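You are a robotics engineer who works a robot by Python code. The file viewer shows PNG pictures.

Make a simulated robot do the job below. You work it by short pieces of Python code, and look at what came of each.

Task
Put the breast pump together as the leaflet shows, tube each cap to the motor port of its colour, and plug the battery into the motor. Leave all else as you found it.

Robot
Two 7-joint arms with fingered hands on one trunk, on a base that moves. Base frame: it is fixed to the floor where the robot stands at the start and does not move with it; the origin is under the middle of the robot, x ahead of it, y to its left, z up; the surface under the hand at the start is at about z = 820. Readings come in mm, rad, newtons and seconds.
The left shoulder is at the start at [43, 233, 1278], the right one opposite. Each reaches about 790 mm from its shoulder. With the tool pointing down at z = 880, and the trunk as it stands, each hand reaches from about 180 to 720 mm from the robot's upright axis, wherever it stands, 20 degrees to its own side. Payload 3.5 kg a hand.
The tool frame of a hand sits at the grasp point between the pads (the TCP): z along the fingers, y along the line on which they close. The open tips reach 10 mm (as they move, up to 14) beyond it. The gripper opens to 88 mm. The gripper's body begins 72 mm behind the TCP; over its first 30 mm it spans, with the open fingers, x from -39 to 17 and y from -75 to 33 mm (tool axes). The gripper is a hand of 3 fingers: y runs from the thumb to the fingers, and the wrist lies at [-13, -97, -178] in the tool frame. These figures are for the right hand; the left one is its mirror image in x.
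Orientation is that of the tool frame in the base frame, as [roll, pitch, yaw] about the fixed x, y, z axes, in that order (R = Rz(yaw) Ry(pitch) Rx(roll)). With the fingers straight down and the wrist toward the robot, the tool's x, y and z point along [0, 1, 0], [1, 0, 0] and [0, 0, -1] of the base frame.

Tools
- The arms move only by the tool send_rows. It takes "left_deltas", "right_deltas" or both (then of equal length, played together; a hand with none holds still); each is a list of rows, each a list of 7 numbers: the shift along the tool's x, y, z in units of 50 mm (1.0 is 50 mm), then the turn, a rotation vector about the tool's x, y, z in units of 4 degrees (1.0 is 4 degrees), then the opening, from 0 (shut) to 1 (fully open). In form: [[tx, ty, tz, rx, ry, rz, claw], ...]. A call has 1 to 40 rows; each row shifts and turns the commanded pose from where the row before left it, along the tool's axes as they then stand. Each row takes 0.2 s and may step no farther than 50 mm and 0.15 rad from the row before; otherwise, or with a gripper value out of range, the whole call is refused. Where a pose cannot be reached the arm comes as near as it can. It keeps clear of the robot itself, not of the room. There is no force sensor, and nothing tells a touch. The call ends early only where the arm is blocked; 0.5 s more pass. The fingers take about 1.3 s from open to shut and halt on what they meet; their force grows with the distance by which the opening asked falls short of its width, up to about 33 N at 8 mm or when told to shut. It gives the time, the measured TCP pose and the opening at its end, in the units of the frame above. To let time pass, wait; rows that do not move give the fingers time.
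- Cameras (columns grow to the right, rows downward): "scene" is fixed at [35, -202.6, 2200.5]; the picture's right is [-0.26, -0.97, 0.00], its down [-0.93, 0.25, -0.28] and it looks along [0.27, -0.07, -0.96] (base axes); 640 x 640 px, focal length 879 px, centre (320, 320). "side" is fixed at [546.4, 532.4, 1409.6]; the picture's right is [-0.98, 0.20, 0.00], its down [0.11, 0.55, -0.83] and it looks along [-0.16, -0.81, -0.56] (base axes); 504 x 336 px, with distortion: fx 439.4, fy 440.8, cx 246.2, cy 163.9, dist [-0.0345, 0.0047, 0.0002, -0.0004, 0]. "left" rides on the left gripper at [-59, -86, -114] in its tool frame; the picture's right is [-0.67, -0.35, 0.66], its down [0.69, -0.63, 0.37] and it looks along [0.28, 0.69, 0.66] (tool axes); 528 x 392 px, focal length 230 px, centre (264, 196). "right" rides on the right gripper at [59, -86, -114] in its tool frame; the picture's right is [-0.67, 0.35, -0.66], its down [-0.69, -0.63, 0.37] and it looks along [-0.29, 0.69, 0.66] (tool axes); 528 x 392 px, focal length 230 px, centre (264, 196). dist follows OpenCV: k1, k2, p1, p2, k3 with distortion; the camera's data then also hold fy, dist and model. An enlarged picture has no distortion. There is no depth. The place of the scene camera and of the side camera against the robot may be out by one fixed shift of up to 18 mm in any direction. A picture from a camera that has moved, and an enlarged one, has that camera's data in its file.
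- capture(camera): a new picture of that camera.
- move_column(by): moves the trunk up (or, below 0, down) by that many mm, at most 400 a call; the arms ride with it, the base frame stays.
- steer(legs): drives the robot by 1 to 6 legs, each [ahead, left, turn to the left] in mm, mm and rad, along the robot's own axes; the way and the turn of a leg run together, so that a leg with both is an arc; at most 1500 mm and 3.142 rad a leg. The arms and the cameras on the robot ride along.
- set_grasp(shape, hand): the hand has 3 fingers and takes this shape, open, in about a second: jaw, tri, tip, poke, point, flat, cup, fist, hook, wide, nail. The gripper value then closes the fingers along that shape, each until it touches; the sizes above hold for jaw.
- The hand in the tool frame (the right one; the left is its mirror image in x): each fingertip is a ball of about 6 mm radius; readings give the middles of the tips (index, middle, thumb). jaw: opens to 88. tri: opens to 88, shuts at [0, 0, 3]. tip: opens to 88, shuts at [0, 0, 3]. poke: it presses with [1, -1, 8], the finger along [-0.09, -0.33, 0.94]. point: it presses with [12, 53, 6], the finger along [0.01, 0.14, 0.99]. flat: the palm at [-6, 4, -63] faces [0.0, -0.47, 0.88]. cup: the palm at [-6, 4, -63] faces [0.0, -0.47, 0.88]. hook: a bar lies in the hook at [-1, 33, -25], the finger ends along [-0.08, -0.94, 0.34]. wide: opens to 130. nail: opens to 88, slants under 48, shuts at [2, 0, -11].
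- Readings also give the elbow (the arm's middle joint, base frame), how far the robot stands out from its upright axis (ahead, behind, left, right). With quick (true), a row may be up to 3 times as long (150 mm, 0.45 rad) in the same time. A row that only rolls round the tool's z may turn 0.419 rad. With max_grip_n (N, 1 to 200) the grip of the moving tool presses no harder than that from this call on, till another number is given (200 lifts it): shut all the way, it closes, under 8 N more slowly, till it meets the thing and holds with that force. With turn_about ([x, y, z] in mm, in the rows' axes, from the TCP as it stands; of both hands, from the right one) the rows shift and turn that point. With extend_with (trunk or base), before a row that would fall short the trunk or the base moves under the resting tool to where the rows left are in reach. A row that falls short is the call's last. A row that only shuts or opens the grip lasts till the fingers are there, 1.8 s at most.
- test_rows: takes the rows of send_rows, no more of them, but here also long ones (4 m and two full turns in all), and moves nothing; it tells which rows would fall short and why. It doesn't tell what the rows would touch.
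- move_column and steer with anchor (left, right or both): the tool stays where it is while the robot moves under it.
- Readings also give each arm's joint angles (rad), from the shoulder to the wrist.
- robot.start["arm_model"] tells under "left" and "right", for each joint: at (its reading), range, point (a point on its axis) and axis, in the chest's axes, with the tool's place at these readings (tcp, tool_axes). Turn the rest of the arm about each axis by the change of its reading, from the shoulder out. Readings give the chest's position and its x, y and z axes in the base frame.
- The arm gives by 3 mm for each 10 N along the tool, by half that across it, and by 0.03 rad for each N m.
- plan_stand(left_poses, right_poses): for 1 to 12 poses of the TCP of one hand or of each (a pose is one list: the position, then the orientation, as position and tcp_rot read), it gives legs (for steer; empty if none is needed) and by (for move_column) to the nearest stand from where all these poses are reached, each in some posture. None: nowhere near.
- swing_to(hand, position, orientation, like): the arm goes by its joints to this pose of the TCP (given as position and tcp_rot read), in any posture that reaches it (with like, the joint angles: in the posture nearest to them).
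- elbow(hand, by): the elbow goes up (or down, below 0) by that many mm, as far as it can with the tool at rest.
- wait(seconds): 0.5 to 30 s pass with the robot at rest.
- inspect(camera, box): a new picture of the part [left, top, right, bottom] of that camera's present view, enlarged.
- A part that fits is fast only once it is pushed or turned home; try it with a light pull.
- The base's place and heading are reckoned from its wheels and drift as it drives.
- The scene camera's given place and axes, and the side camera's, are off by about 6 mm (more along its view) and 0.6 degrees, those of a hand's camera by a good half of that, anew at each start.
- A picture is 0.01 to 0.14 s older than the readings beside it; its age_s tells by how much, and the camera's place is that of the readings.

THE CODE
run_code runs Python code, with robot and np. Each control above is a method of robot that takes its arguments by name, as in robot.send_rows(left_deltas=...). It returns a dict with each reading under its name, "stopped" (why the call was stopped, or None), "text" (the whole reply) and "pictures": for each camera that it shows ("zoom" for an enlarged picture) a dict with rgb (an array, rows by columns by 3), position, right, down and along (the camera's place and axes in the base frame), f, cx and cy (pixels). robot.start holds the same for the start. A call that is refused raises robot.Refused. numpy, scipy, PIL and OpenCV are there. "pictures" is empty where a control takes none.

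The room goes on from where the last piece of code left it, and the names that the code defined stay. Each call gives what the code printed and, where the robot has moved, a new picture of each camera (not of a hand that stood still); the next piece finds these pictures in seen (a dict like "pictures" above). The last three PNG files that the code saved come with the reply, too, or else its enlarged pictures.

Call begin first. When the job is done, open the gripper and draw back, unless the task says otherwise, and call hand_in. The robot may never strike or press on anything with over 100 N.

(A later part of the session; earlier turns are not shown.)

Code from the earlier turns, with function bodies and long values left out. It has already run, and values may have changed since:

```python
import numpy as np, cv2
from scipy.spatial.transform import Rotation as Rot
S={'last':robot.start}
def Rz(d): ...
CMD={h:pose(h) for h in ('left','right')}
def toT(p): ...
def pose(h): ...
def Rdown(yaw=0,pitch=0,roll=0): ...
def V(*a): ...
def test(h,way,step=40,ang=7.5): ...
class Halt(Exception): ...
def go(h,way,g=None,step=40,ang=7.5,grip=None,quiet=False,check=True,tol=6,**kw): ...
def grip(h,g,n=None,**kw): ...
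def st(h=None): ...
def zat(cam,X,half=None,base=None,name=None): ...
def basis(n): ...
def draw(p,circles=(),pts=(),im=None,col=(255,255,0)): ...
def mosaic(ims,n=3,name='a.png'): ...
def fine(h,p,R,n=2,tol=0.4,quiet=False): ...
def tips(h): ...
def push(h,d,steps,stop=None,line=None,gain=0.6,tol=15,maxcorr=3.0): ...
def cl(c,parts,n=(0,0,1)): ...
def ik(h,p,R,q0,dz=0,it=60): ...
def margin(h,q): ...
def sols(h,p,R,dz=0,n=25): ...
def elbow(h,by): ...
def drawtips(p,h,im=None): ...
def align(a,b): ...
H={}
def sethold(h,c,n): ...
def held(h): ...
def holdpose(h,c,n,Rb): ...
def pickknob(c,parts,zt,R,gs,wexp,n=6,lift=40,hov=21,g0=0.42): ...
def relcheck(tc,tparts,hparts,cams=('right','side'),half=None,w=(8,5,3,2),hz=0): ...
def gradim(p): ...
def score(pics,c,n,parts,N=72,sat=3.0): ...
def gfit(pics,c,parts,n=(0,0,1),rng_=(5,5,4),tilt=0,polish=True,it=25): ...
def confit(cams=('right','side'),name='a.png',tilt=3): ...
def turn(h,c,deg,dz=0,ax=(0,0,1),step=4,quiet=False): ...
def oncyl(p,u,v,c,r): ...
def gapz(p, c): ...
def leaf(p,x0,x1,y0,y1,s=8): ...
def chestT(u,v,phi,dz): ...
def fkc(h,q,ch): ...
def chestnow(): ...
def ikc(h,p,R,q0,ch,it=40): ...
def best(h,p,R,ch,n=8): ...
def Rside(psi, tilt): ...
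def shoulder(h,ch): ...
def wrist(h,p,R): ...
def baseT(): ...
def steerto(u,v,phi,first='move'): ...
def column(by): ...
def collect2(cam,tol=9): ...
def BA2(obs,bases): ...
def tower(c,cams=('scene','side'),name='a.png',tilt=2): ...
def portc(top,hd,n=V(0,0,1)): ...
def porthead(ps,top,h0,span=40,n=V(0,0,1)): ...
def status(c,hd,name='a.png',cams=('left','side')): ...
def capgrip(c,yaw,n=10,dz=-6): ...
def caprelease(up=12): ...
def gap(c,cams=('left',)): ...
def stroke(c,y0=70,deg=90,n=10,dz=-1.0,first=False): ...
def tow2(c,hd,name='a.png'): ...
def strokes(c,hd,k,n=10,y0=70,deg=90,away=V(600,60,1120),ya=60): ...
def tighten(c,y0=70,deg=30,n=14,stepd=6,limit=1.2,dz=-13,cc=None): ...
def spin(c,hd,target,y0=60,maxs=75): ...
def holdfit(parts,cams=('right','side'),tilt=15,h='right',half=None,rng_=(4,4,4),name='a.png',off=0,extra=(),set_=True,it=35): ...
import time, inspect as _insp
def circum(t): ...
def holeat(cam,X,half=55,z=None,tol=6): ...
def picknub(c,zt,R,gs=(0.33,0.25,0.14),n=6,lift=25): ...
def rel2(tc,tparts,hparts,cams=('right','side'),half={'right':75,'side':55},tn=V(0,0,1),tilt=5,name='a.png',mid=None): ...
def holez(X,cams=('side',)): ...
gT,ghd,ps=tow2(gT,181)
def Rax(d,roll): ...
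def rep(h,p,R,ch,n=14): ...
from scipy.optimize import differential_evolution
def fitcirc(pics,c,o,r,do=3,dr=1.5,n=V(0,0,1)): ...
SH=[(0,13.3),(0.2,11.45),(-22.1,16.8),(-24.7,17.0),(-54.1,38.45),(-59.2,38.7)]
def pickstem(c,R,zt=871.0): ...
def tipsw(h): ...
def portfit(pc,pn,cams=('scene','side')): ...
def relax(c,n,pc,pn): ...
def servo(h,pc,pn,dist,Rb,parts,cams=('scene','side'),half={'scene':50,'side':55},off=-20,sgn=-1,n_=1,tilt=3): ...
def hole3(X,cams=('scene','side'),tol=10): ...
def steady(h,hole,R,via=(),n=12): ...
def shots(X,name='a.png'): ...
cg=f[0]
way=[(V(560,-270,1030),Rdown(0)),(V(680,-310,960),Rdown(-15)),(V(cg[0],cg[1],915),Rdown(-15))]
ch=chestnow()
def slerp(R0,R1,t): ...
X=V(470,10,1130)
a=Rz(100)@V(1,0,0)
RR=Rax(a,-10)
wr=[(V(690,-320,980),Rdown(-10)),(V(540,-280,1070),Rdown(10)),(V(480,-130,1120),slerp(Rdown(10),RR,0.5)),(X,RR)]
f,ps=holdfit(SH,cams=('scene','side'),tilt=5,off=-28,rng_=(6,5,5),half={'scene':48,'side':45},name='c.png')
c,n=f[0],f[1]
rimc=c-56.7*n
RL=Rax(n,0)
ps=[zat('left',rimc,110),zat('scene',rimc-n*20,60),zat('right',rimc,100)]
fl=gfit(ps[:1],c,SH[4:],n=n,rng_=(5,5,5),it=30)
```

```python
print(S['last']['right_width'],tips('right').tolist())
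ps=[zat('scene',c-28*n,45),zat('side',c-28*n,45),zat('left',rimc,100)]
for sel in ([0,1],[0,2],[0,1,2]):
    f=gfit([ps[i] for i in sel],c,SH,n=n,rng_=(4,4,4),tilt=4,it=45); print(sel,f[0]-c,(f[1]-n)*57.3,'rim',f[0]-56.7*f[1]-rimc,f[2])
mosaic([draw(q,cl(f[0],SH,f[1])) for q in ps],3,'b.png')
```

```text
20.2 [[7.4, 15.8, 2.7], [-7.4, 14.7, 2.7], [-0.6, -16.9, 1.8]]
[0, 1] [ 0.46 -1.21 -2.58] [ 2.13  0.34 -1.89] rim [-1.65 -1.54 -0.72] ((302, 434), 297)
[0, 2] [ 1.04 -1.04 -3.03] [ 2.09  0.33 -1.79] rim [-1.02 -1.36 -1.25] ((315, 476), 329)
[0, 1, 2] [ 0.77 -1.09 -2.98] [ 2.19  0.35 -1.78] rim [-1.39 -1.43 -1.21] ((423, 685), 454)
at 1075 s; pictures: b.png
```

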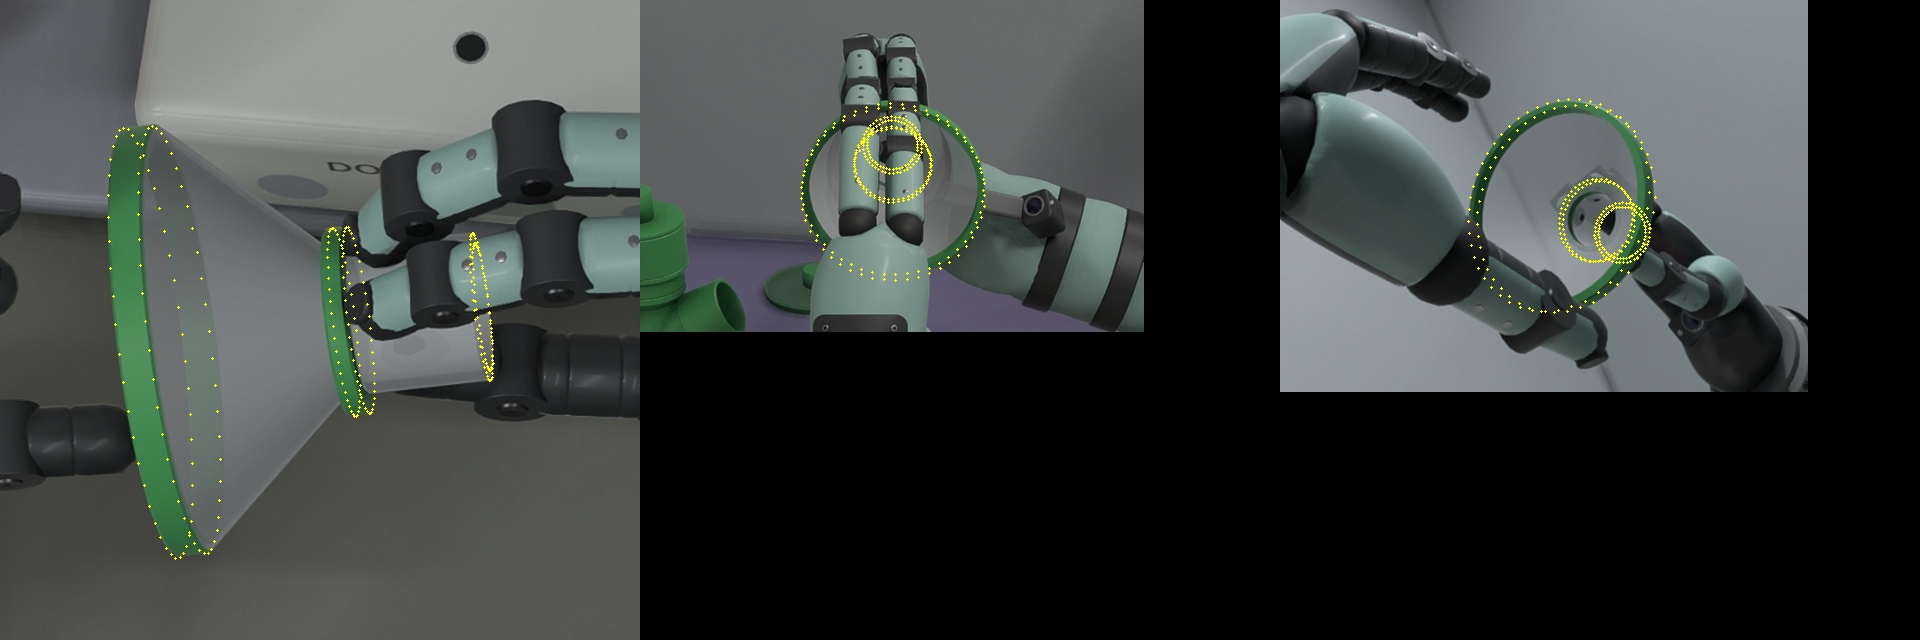

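```python
c,n=f[0],f[1]; rimc=c-56.7*n; RL=Rax(n,0)
tgt=rimc+n*0.5-RL@V(0.3,0.0,0)
go('left',(tgt-n*9,RL),step=6,quiet=True); fine('left',tgt,RL,n=1)
for g in (0.95,0.90,0.85,0.80): r=grip('left',g,6,quiet=True); print(g,r['left_width'],tips('left').tolist())
if not 70<r['left_width']<80: raise Halt('width')
r=grip('left',0.72,12,quiet=True); print(r['left_width'],tips('left').tolist())
ps=[zat('left',rimc,110),zat('scene',rimc,52),zat('right',rimc,100)]
mosaic([draw(q,cl(c,SH,n),pts=tipsw('left')) for q in ps],3,'b.png')
```

```text
fine left [ 457.95   53.91 1129.9 ] err [-1.36 -0.11  0.41] rot [ 0.16  0.03 -0.28] elb [ 279.  455. 1122.]
0.95 83.0 [[-6.8, 48.6, 3.2], [7.3, 49.4, 3.2], [0.6, -48.9, 1.4]]
0.9 80.6 [[-7.2, 44.2, 3.5], [8.2, 44.8, 3.6], [0.6, -46.5, 3.0]]
0.85 77.4 [[-7.2, 44.2, 3.5], [7.7, 42.8, 3.2], [-0.3, -41.8, 3.0]]
0.8 77.4 [[-7.2, 44.2, 3.5], [7.7, 42.8, 3.2], [-0.3, -41.8, 3.0]]
74.9 [[-7.4, 42.2, 3.8], [8.7, 42.0, 3.7], [0.0, -40.9, 3.2]]
at 1084 s; pictures: scene, left, side, b.png
```

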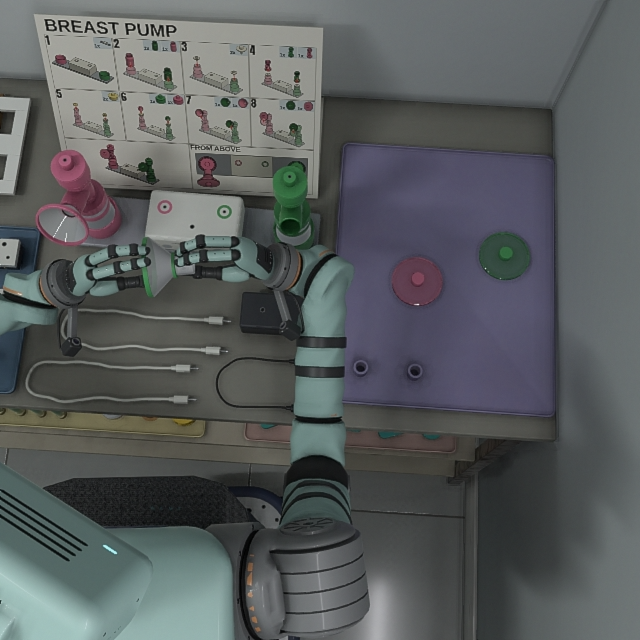

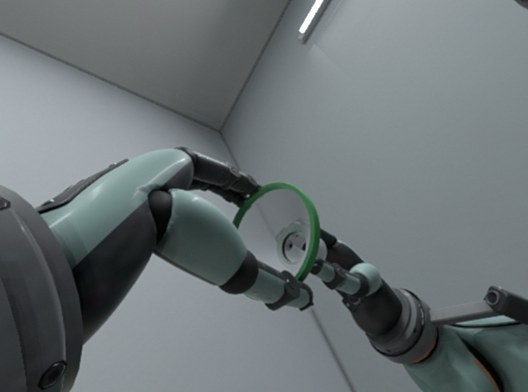

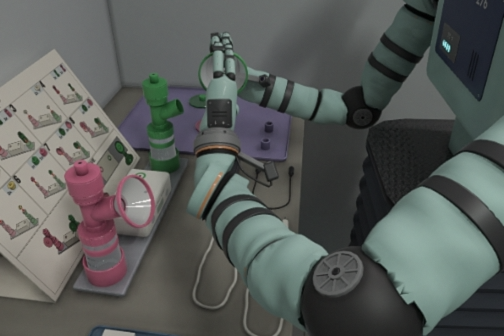

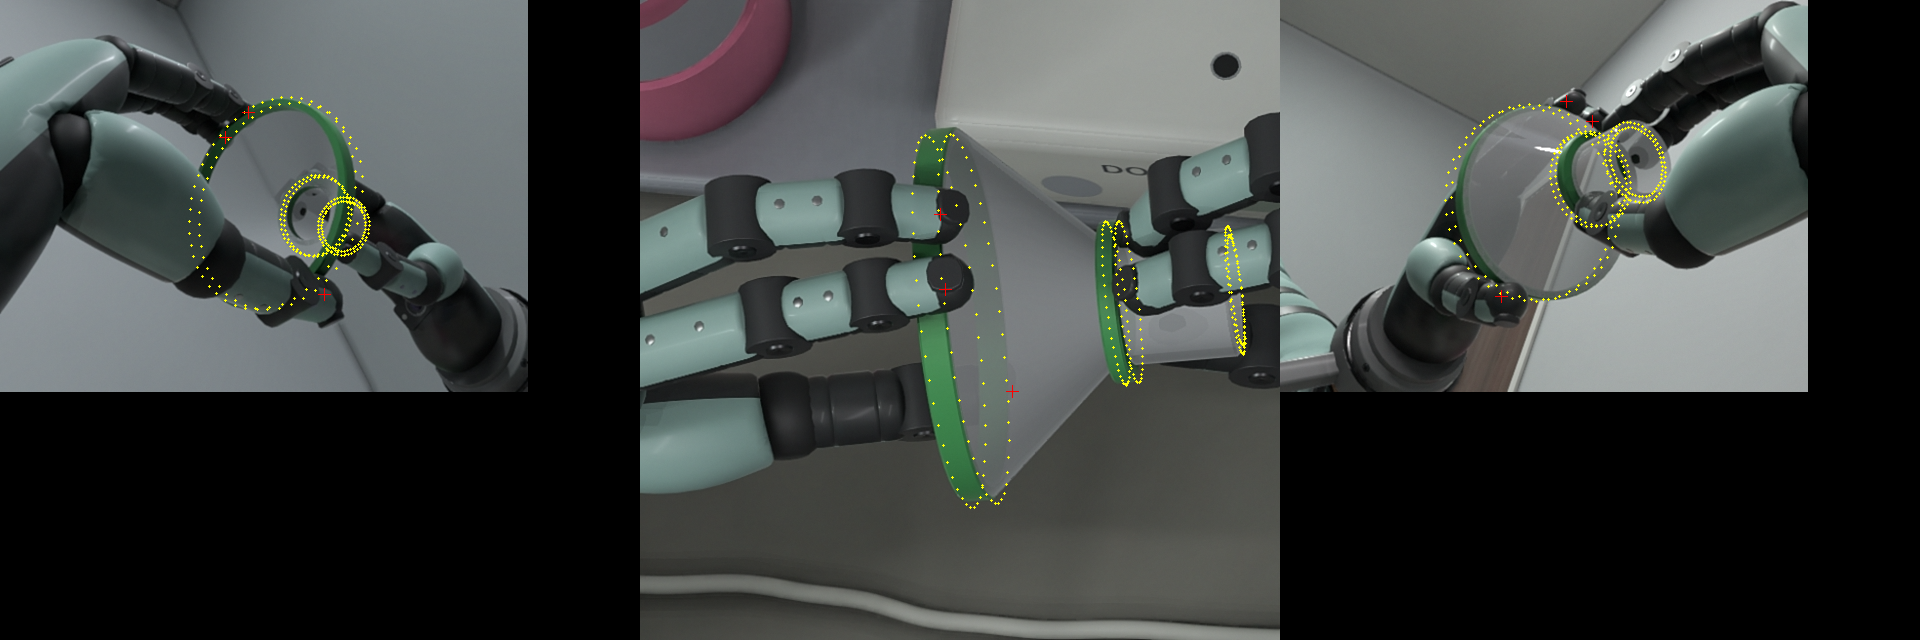

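```python
grip('right',0.32,quiet=True); grip('right',0.55)
sethold('left',c,n)
go('right',(CMD['right'][0]-a*45,None),step=10)
print(S['last']['left_width'],tips('left').tolist())
f,ps=holdfit(SH,cams=('scene','left','side'),tilt=8,off=-28,h='left',rng_=(6,6,6),half={'scene':50,'left':90,'side':45})
wr=[(V(560,-270,1110),Rdown(15))]
print(test('right',wr)); go('right',wr,step=22)
gT,ghd,ps=tow2(gT,183,name='c.png')
```

```text
right [ 468.49    9.6  1129.9 ] err [-1.51 -0.4  -0.1 ] rot [ 0.45 -0.36 -0.19] w 47.5 elb [ 212. -176.  974.]
in hand [ 1.96  0.07 56.83] [0.   0.01 1.  ]
right [ 477.93  -34.57 1130.9 ] err [ 0.11 -0.25  0.9 ] rot [ 0.45 -0.36 -0.19] w 47.7 elb [ 219. -203.  983.]
74.9 [[-7.4, 42.2, 3.8], [8.7, 42.0, 3.7], [0.8, -41.2, 2.2]]
held [ 471.11   -1.35 1124.33] d [ 0.85  0.05 -4.87] n deg [ 10.27 -56.07  -5.87] ((382, 615), 465)
in hand [ 2.8  -4.8  56.98] [-0.   -0.09  1.  ]
every row is in reach
right [ 559.29 -267.67 1108.2 ] err [-0.71  2.33 -1.8 ] rot [ 0.43 -0.04  0.14] w 47.9 elb [ 237. -434. 1172.]
top [ 634.58 -108.79 1018.84] tilt [-0.44  0.22] ((367, 529), 459) port (np.float64(183.5), 276)
at 1091 s; pictures: scene, right, left, side, a.png, c.png
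```

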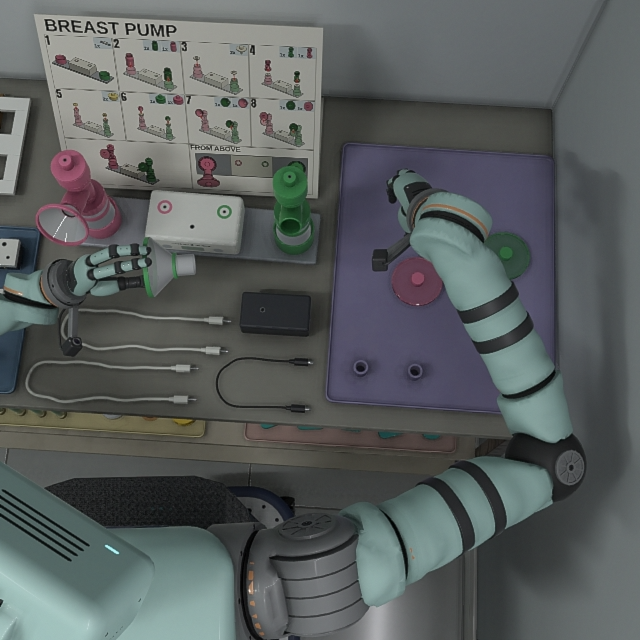

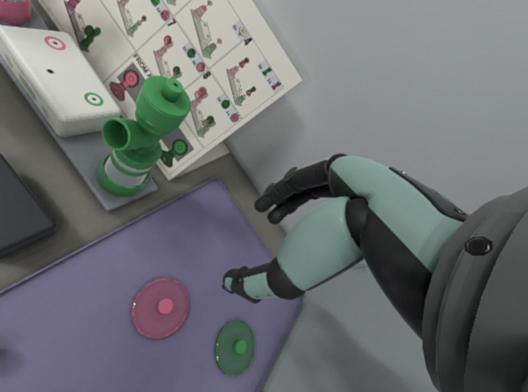

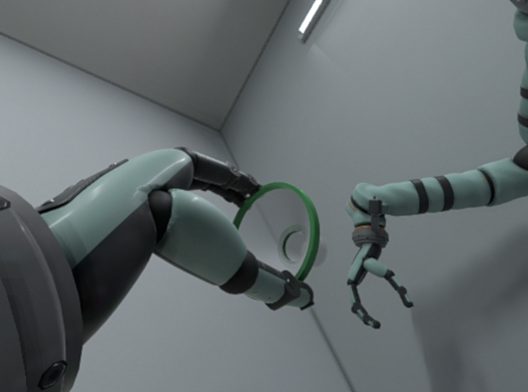

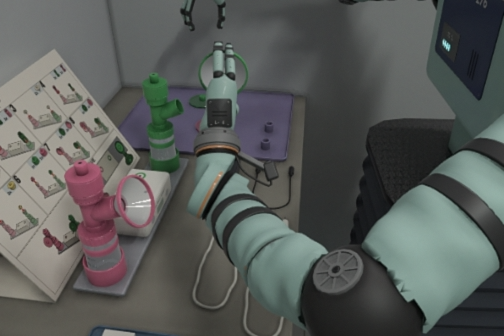

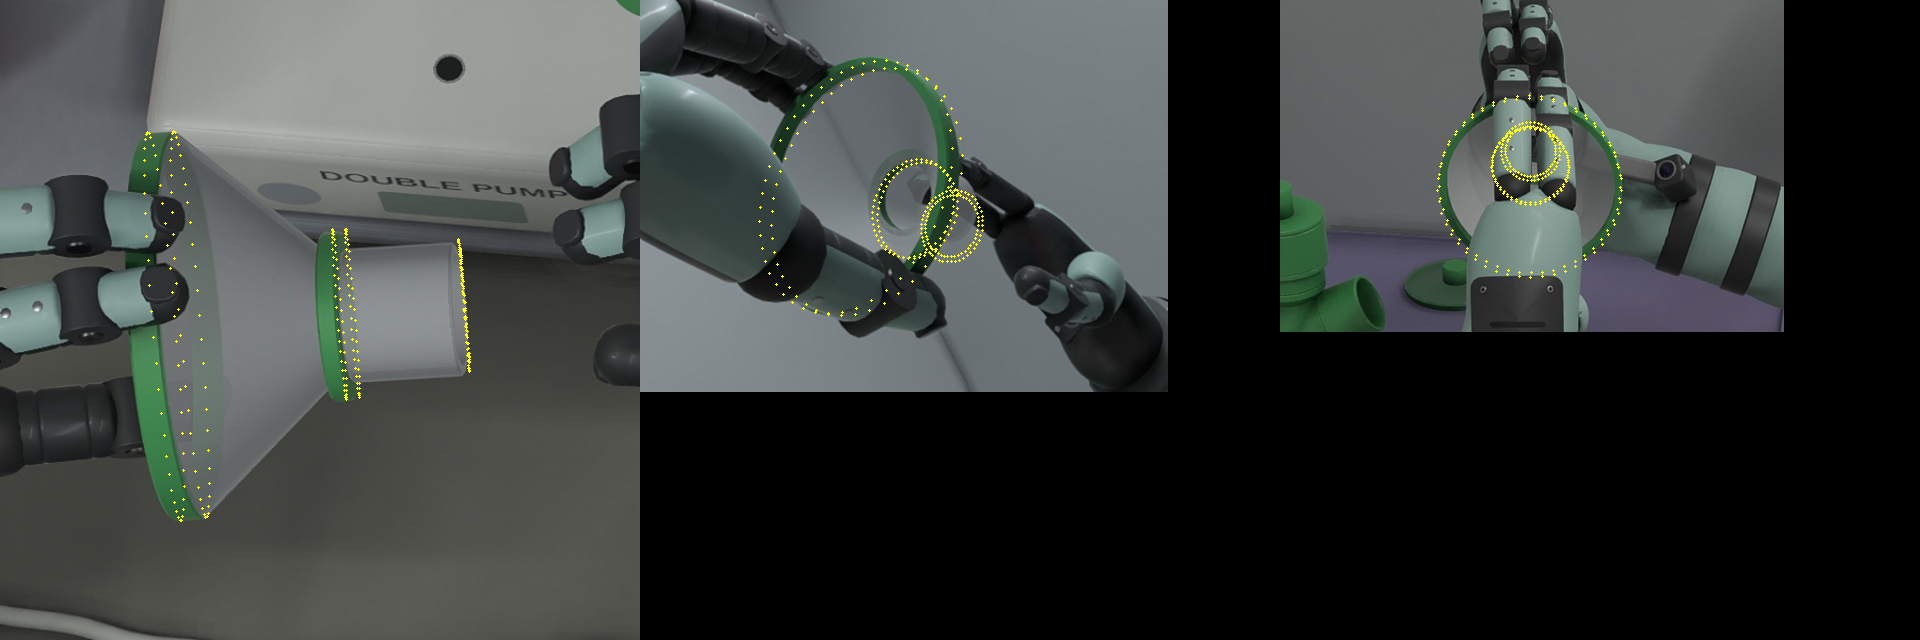

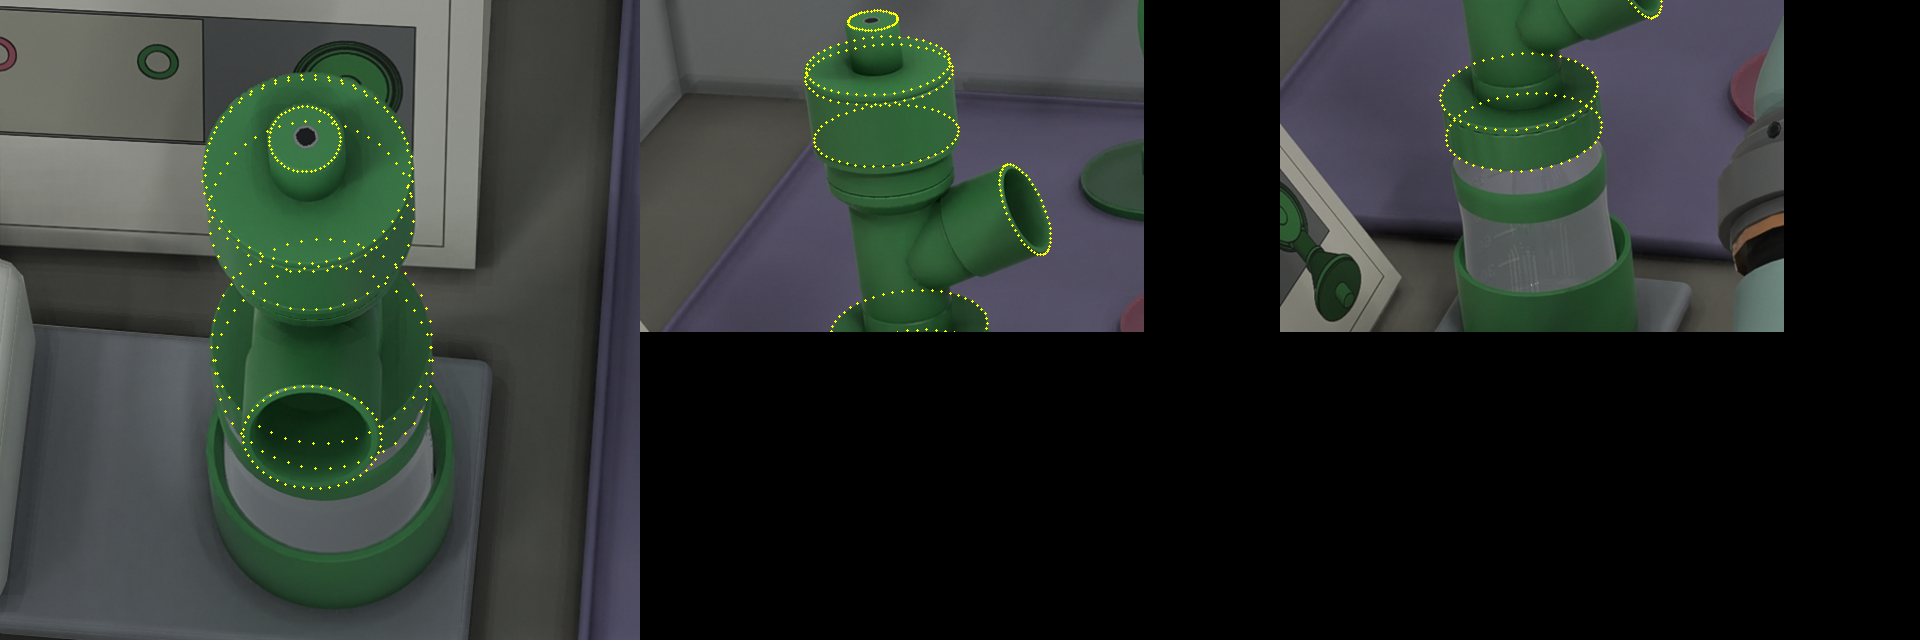

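```python
H['left']=(V(2.5,-0.3,56.5),V(0,0,1))
pc,pn=portc(gT,ghd); pc,_=portfit(pc,pn)
RLi=Rax(-pn,-65)
p,R=holdpose('left',pc+pn*35,-pn,RLi)
wl=[(V(450,-70,1100),R),(p+pn*25,R),(p,R)]
print(test('left',wl)); go('left',wl,step=25,ang=6)
st('left')
f,ps=holdfit(SH,cams=('scene','side'),tilt=6,off=-15,h='left',rng_=(5,5,5),half={'scene':50,'side':40},extra=[(pc,16.8,pn)],it=50)
relax(f[0],f[1],pc,pn)
```

```text
port [ 588.07 -111.39  985.48] d [0.2  0.26 0.54] ((198, 261), 242)
every row is in reach
left [ 507.29 -118.37 1023.1 ] err [ 2.49 -0.55  0.16] rot [-0.1   0.14  0.16] w 74.8 elb [ 274.  249. 1049.]
left [ 507.29 -118.37 1023.1 ] x [0.36 0.45 0.82] y [ 0.24 -0.89  0.38] z [ 0.9   0.06 -0.43] w 74.8 J [ 0.85 -0.03 -1.21  1.54 -0.26 -1.13  0.64] el [ 274.  249. 1049.]
held [ 558.82 -117.59  996.45] d [-0.14 -3.83 -4.12] n deg [ 49.02   0.75 -29.67] ((453, 608), 416)
in hand [-2.63  1.51 57.94] [-0.1  -0.    0.99]
  axial 31.4  left -4.4 up -2.8 | angle left -2.2 up -5.7
at 1097 s; pictures: scene, left, side, a.png
```

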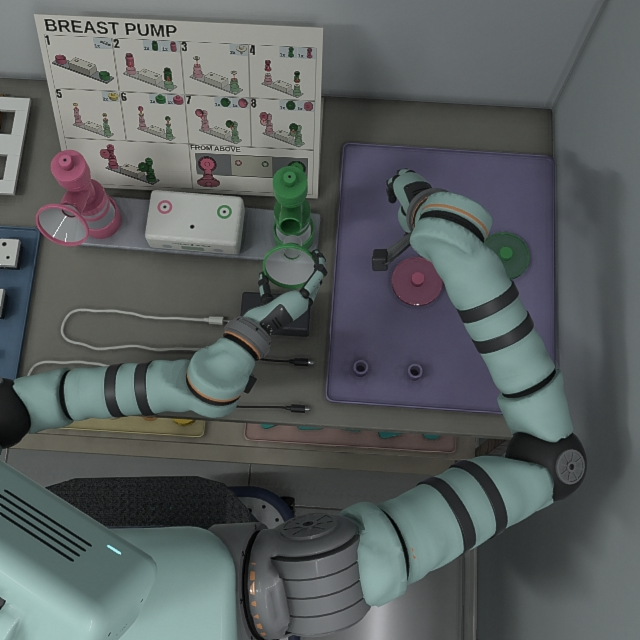

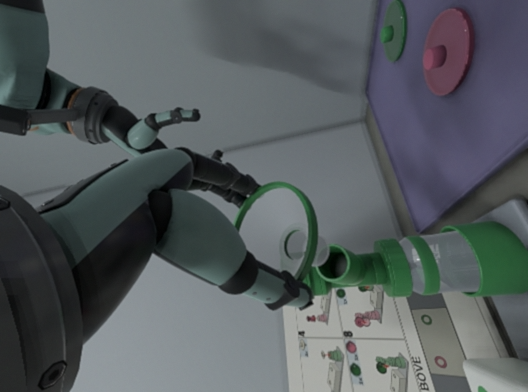

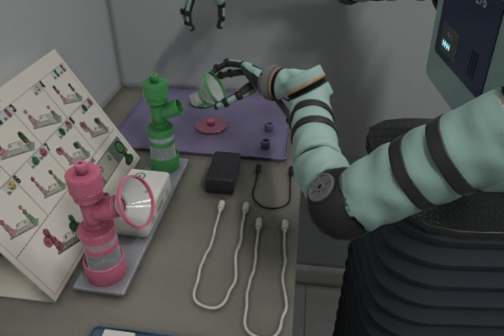

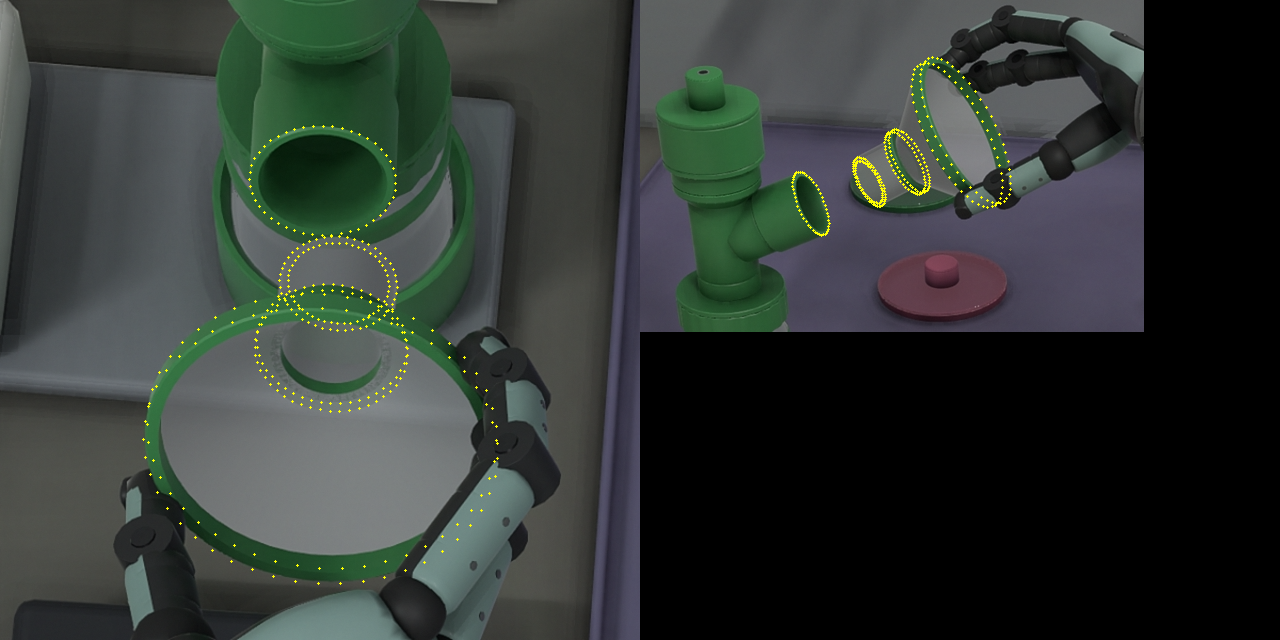

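```python
def gfit2(pics,c,parts,n,rng_=(4,4,4),tilt=5,seeds=3,it=60,piv=0):
    c=np.array(c,float); a,b,n0=basis(n); rg=np.r_[rng_,np.radians(tilt),np.radians(tilt)]; mk=rg>0; cp=c+n0*piv
    def un(y):
        x=np.zeros(5); x[mk]=y; nn=n0+x[3]*a+x[4]*b; nn/=np.linalg.norm(nn); return cp+x[:3]-nn*piv,nn
    o=[]
    for sd in range(seeds):
        s=differential_evolution(lambda y:-score(pics,*un(y),parts),[(-r,r) for r in rg[mk]],maxiter=it,popsize=12,seed=sd,polish=False,tol=2e-3)
        o.append((-s.fun,)+un(s.x))
    o.sort(key=lambda t:-t[0]); print('  scores',[round(t[0]) for t in o],'spread',np.round([np.linalg.norm(t[1]-o[0][1]) for t in o],1)); return o[0][1],o[0][2],o[0][0]
t0=time.time()
SH2=SH+[(-59.2,36.6)]
c,n=held('left')
f=gfit2(ps,c,SH2,n,tilt=6,piv=-50); relax(f[0],f[1],pc,pn); print(time.time()-t0)
print([fitcirc(ps,f[0],o,r,do=1,dr=1,n=f[1]) for o,r in SH2])
mosaic([draw(q,cl(f[0],SH2,f[1])) for q in ps],3,'a.png')
```

```text
scores [469, 469, 468] spread [0.  0.3 0.4]
  axial 31.0  left -4.4 up -2.9 | angle left -2.3 up -5.0
11.974793910980225
[(np.float64(-0.3), np.float64(13.34), 83), (np.float64(-0.2), np.float64(11.58), 72), (np.float64(-23.1), np.float64(17.75), 57), (np.float64(-23.8), np.float64(17.72), 73), (np.float64(-53.2), np.float64(38.63), 74), (np.float64(-58.7), np.float64(38.21), 90), (np.float64(-59.2), np.float64(35.62), 94)]
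at 1097 s; pictures: a.png
```

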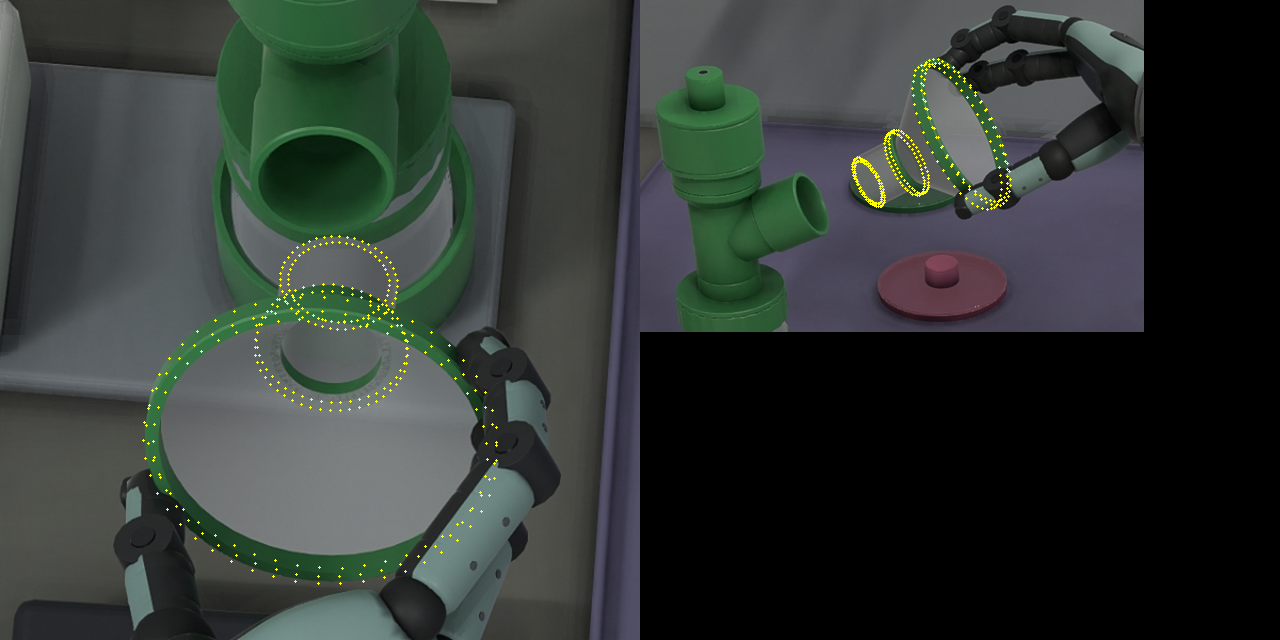

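```python
SH3=[(0,13.3),(0,11.5),(-22.3,16.9),(-24.6,17.0),(-54.0,38.5),(-59.0,38.4),(-59.2,35.6),(-54.0,35.3)]
def meas(h,parts,cams=('scene','side'),half={'scene':50,'side':40},off=-25,tilt=4,piv=-50,rg=3,extra=(),seeds=2,name='a.png'):
    c,n=held(h); ps=[zat(k,c+n*off,half.get(k)) for k in cams]
    f=gfit2(ps,c,parts,n,rng_=(rg,rg,rg),tilt=tilt,piv=piv,seeds=seeds,it=45); print('  d',f[0]-c); sethold(h,f[0],f[1])
    mosaic([draw(q,cl(f[0],parts,f[1])+list(extra)) for q in ps],3,name); return f
def servo(h,pc,pn,dist,Rb,parts,sgn=-1,n_=1,tol=0.6,**kw):
    for i in range(n_):
        p,R=holdpose(h,pc+pn*dist,sgn*pn,Rb); fine(h,p,R,n=1,quiet=True)
        f=meas(h,parts,**kw); ax,lat=relax(f[0],-sgn*f[1],pc,pn)
        if np.linalg.norm(lat)<tol: break
    return ax,lat
sethold('left',f[0],f[1])
servo('left',pc,pn,25,RLi,SH3)
servo('left',pc,pn,12,RLi,SH3)
ax,lat=servo('left',pc,pn,4,RLi,SH3,n_=3)
```

```text
in hand [-2.72  1.5  58.35] [-0.09  0.    1.  ]
  scores [600, 599] spread [0.  0.3]
  d [-1.27 -0.1  -0.12]
in hand [-3.22  1.24 57.2 ] [-0.11 -0.01  0.99]
  axial 25.9  left -0.6 up -0.9 | angle left -0.1 up -1.0
  scores [616, 616] spread [0. 0.]
  d [ 0.65  0.05 -0.69]
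in hand [-3.62  1.08 58.05] [-0.1  -0.    0.99]
  axial 11.7  left 0.2 up 0.8 | angle left 0.1 up 0.5
  scores [617, 617] spread [0. 0.]
  d [1.37 0.28 0.29]
in hand [-2.88  1.27 59.26] [-0.1  -0.    0.99]
  axial 3.7  left 0.8 up -0.4 | angle left 0.1 up 0.0
  scores [609, 609] spread [0.  0.1]
  d [-2.4   0.01 -1.71]
in hand [-4.99  0.05 57.6 ] [-0.1   0.    0.99]
  axial 4.4  left 0.6 up -0.7 | angle left -0.1 up -0.0
  scores [609, 609] spread [0.  0.3]
  d [ 0.81  1.53 -0.3 ]
in hand [-4.36 -1.25 58.61] [-0.12 -0.01  0.99]
  axial 3.1  left -0.6 up -1.0 | angle left -0.2 up -1.0
at 1100 s; pictures: scene, left, side, a.png
```

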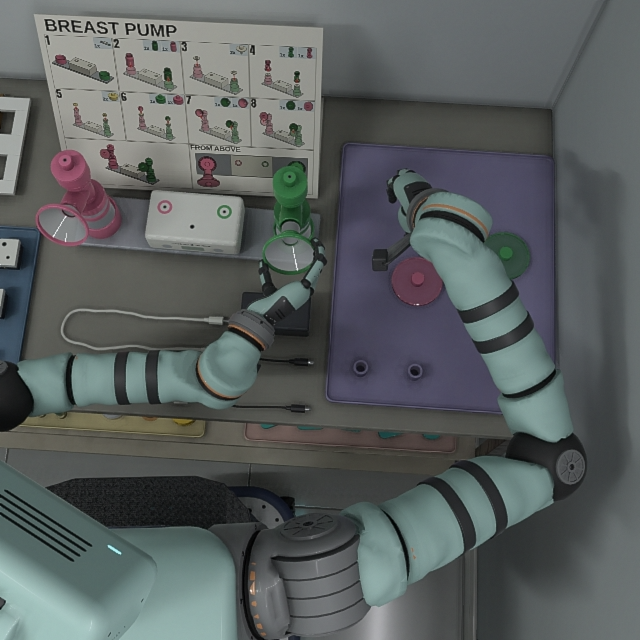

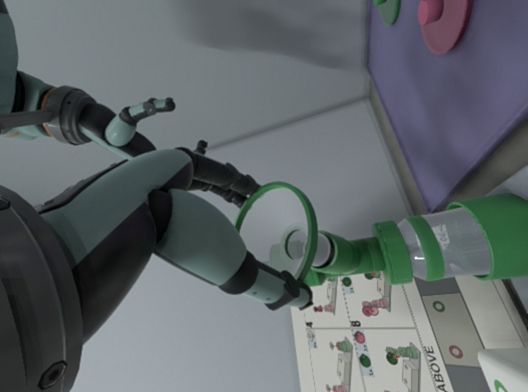

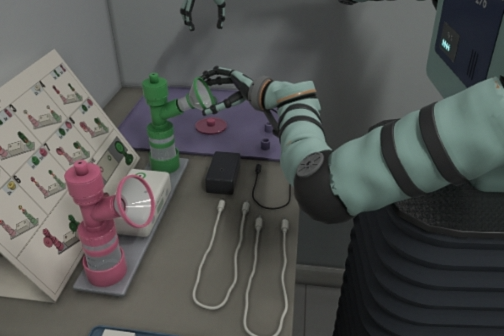

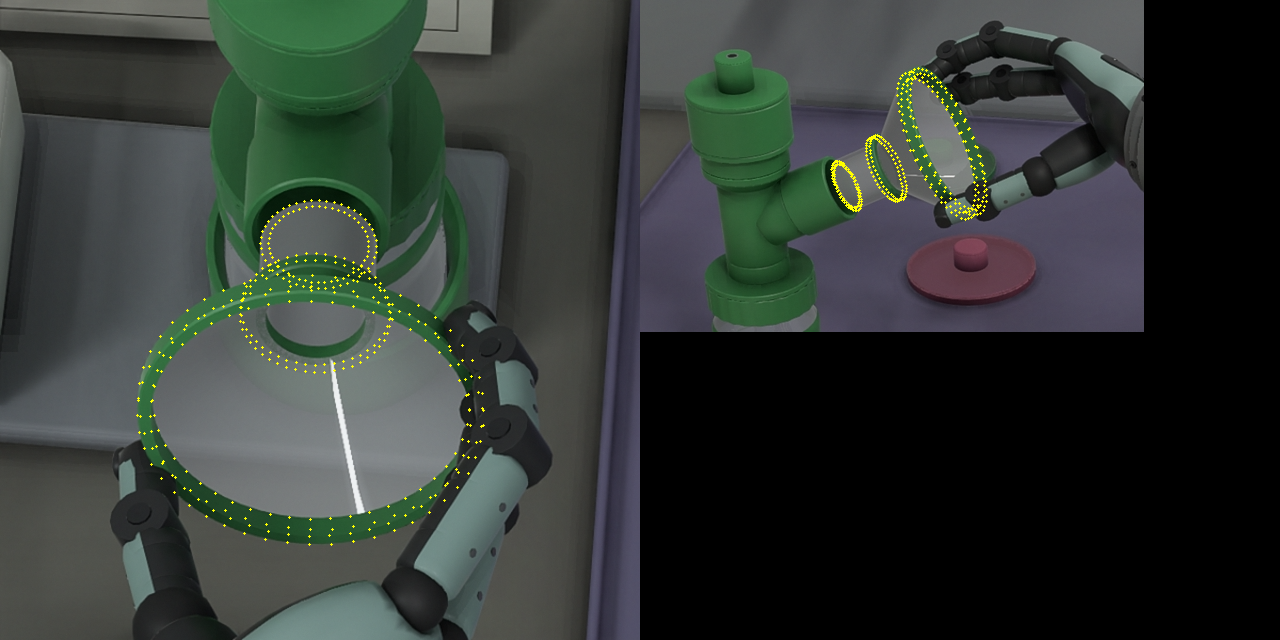

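```python
h0=hole3(gT+V(0,0,35.2)); print('hole',h0)
def rel(h,d,step=6,R=None,quiet=True): return go(h,(CMD[h][0]+np.array(d,float),R),step=step,quiet=quiet,check=False,tol=15)
rel('left',-lat-pn*1.5)
f=meas('left',SH3,rg=3,seeds=1); ax,lat=relax(f[0],f[1],pc,pn)
rel('left',-0.8*lat-pn*4)
for k in range(3):
    hh=hole3(h0); print('   tower top moved',None if hh is None else hh-h0)
    if hh is None or np.linalg.norm(hh-h0)>2.5: break
    rel('left',-pn*3)
hh=hole3(h0); print('   tower top moved',None if hh is None else hh-h0)
f=meas('left',SH3[2:],rg=3,seeds=1); ax,lat=relax(f[0],f[1],pc,pn)
```

```text
hole [ 635.   -108.86 1053.88]
  scores [635] spread [0.]
  d [-1.17 -1.97 -0.61]
in hand [-6.05  0.01 57.54] [-0.14 -0.01  0.99]
  axial 2.2  left -0.3 up -1.7 | angle left -0.5 up -2.3
   tower top moved [ 0. -0. -0.]
   tower top moved [0.08 0.04 0.02]
   tower top moved [0.04 0.06 0.01]
   tower top moved [0.5  0.31 0.11]
  scores [480] spread [0.]
  d [ 0.52  0.25 -1.12]
in hand [-6.76 -0.52 58.44] [-0.15 -0.01  0.99]
  axial -10.9  left 0.4 up -0.6 | angle left -0.6 up -2.6
at 1102 s; pictures: scene, left, side, a.png
```

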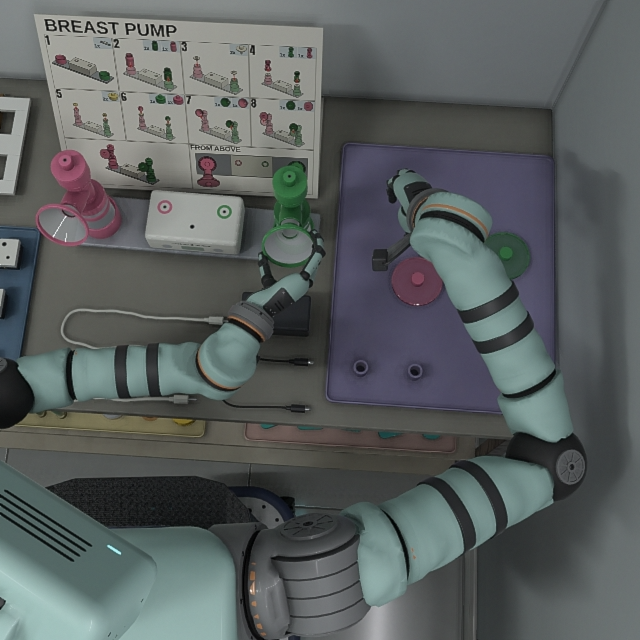

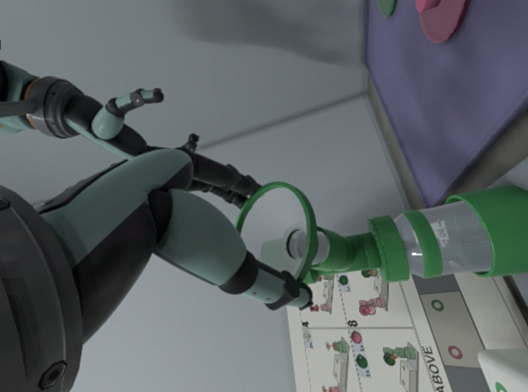

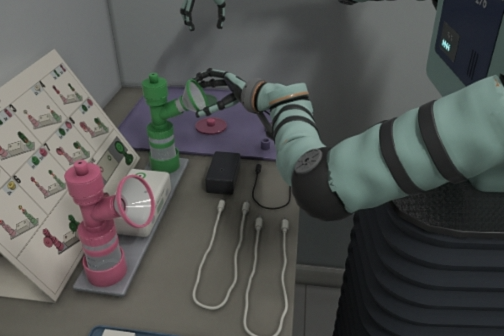

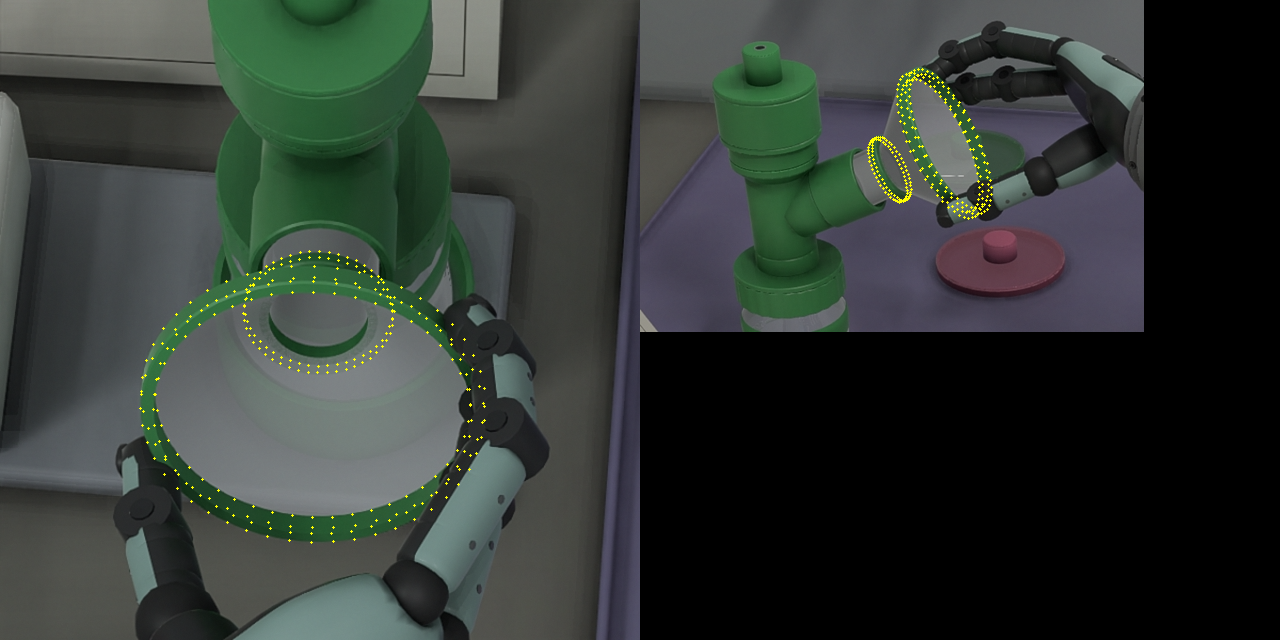

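```python
upv=np.cross(-pn,np.cross(V(0,0,1),-pn)); upv/=np.linalg.norm(upv)
rel('left',-upv*2.0)
h1=hole3(h0); print(h1-h0)
steady('right',h1,Rdown(40),via=[(V(610,-190,1125),Rdown(30))])
r=grip('left',0.68,16,quiet=True); print(r['left_width'])
pr0=pose('right')[0]
push('left',-pn,[3,3,3,2,2,1.5,1.5,1.5,1.5],stop=3.8)
print('right moved',pose('right')[0]-pr0)
ps=[zat('side',pc,30),zat('right',pc,60),zat('left',pc,80)]; mosaic([draw(q,[]) for q in ps],3,'a.png')
```

```text
[0.   0.21 0.03]
every row is in reach
right [ 635.02 -109.11 1074.8 ] err [ 0.93  0.31 -1.51] rot [ 0.1  -0.03 -0.22] w 35.5 elb [ 343. -322. 1142.]
fine right [ 633.18 -108.7  1072.6 ] err [-0.91  0.73 -0.71] rot [ 0.14 -0.08  0.29] elb [ 341. -322. 1139.]
hand sees hole [ 0.55 -1.39  0.  ]
fine right [ 635.32 -112.71 1049.4 ] err [ 0.96 -2.59  1.09] rot [-0.03 -0.14 -0.45] elb [ 332. -322. 1127.]
12.3 [[7.0, 12.0, 2.6], [-7.6, 9.9, 3.3], [0.3, -12.1, 2.0]]
74.2
meas [ 547.17 -114.25 1002.9 ] lag 0.2 side [-0.18  1.23 -0.21] rot [-0.05  0.03 -0.06] w 73.9 tipz [3.9 3.9 2.3]
meas [ 551.34 -113.74 1001.7 ] lag -1.1 side [0.12 1.5  0.44] rot [-0.1   0.06  0.  ] w 73.9 tipz [3.9 3.9 2.3]
meas [ 554.19 -112.21 1000.1 ] lag -1.5 side [-0.04  2.84  0.28] rot [-0.1   0.06  0.  ] w 73.9 tipz [3.9 3.9 2.3]
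meas [ 555.11 -113.91  999.5 ] lag -0.5 side [-0.02  1.1   0.1 ] rot [-0.1   0.06  0.  ] w 73.9 tipz [3.9 3.8 2.3]
meas [ 556.55 -113.51  999.2 ] lag 0.1 side [0.12 1.42 0.43] rot [-0.02 -0.03  0.01] w 73.8 tipz [3.9 3.  2.3]
meas [ 556.5  -113.95  997.9 ] lag 1.1 side [-0.37  0.95 -0.66] rot [-0.08 -0.02 -0.1 ] w 74.9 tipz [4.3 3.7 4. ]
meas [ 557.19 -113.81  997.5 ] lag 1.8 side [-0.41  1.04 -0.72] rot [-0.21 -0.12 -0.11] w 74.9 tipz [4.3 3.7 4. ]
meas [ 556.99 -113.25  997.  ] lag 3.2 side [-0.66  1.6  -1.19] rot [-0.08 -0.02  0.02] w 74.9 tipz [4.3 2.7 3.2]
meas [ 558.02 -114.05  997.4 ] lag 4.0 side [-0.28  0.76 -0.48] rot [-0.08 -0.02  0.02] w 74.8 tipz [4.2 2.7 3.2]
right moved [ 0.07 -0.19 -0.1 ]
at 1116 s; pictures: scene, right, left, side, a.png
```

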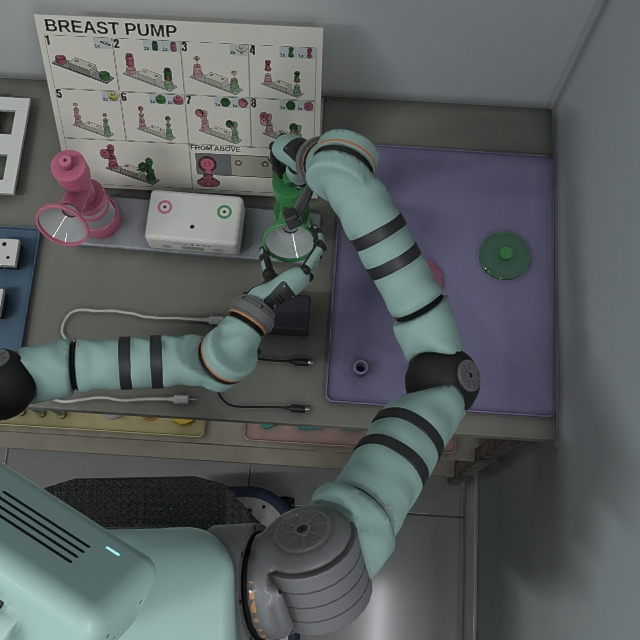

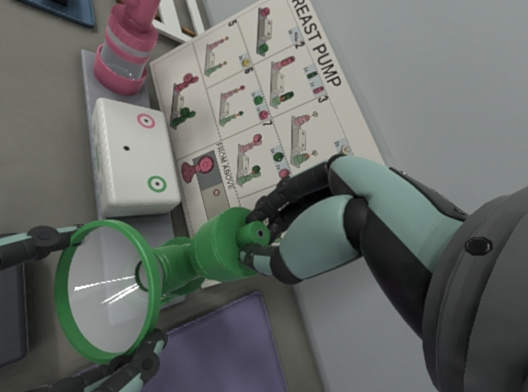

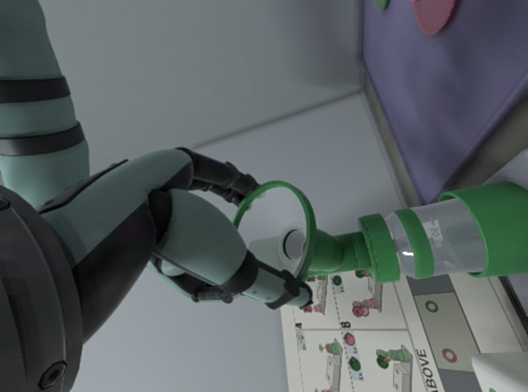

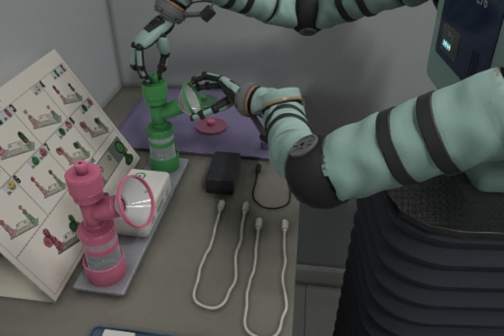

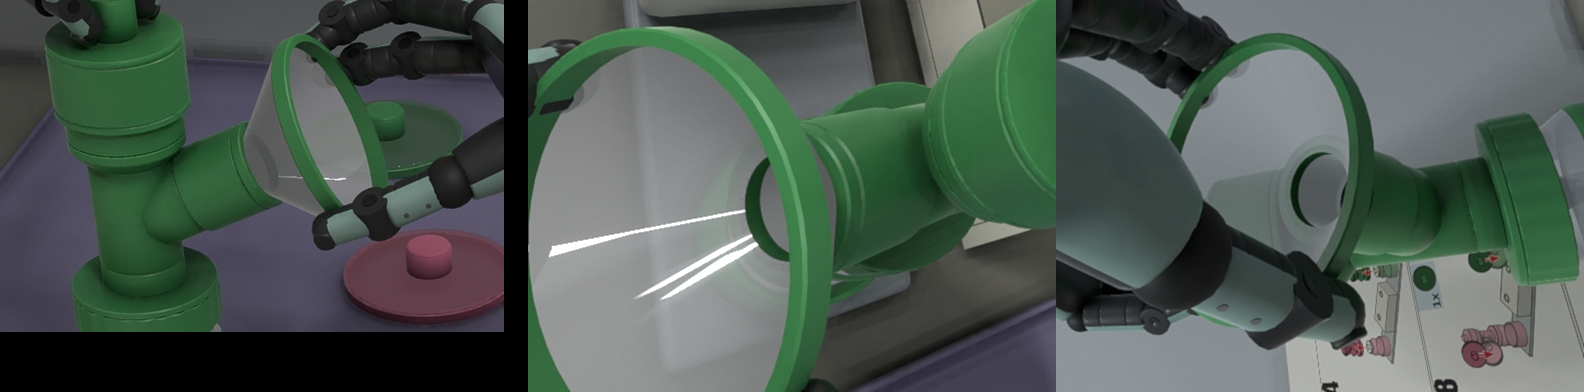

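```python
A=[zat('side',pc,30),zat('right',pc,60)]
pl=pose('left')[0]; lag=(CMD['left'][0]-pl)@(-pn)
go('left',(CMD['left'][0]+pn*(lag+2),None),step=2,check=False,tol=15)
n_=0
for k in range(4):
    push('left',pn,[2]); n_+=2
    if (CMD['left'][0]-pose('left')[0])@pn>2.0: break
B=[zat('side',pc,30),zat('right',pc,60)]
print('right moved',pose('right')[0]-pr0,'left moved',(pose('left')[0]-pl)@pn)
mosaic([draw(q,[]) for q in A+B],2,'a.png')
```

```text
left [ 555.98 -113.07  998.6 ] err [-0.51  1.85 -0.14] rot [-0.08 -0.02  0.02] w 75.1 elb [ 306.  238. 1091.]
meas [ 553.71 -113.55  998.9 ] lag -0.5 side [-0.53  1.51 -0.92] rot [-0.08 -0.02  0.02] w 75.1 tipz [4.2 2.8 3. ]
meas [ 553.54 -113.08  998.6 ] lag 1.5 side [-0.7   1.98 -1.22] rot [ 0.01  0.13 -0.09] w 75.2 tipz [4.2 2.8 3.2]
meas [ 552.61 -112.24 1000.5 ] lag 1.9 side [-0.18  2.91 -0.01] rot [ 0.01  0.13 -0.09] w 75.1 tipz [4.5 4.1 3.2]
meas [ 547.85 -112.85 1002.9 ] lag -1.5 side [-0.12  2.59  0.08] rot [-0.03 -0.05 -0.1 ] w 75.0 tipz [4.5 3.6 2.4]
right moved [ 0.02  0.54 -1.9 ] left moved 11.464065014808725
at 1121 s; pictures: scene, left, side, a.png
```

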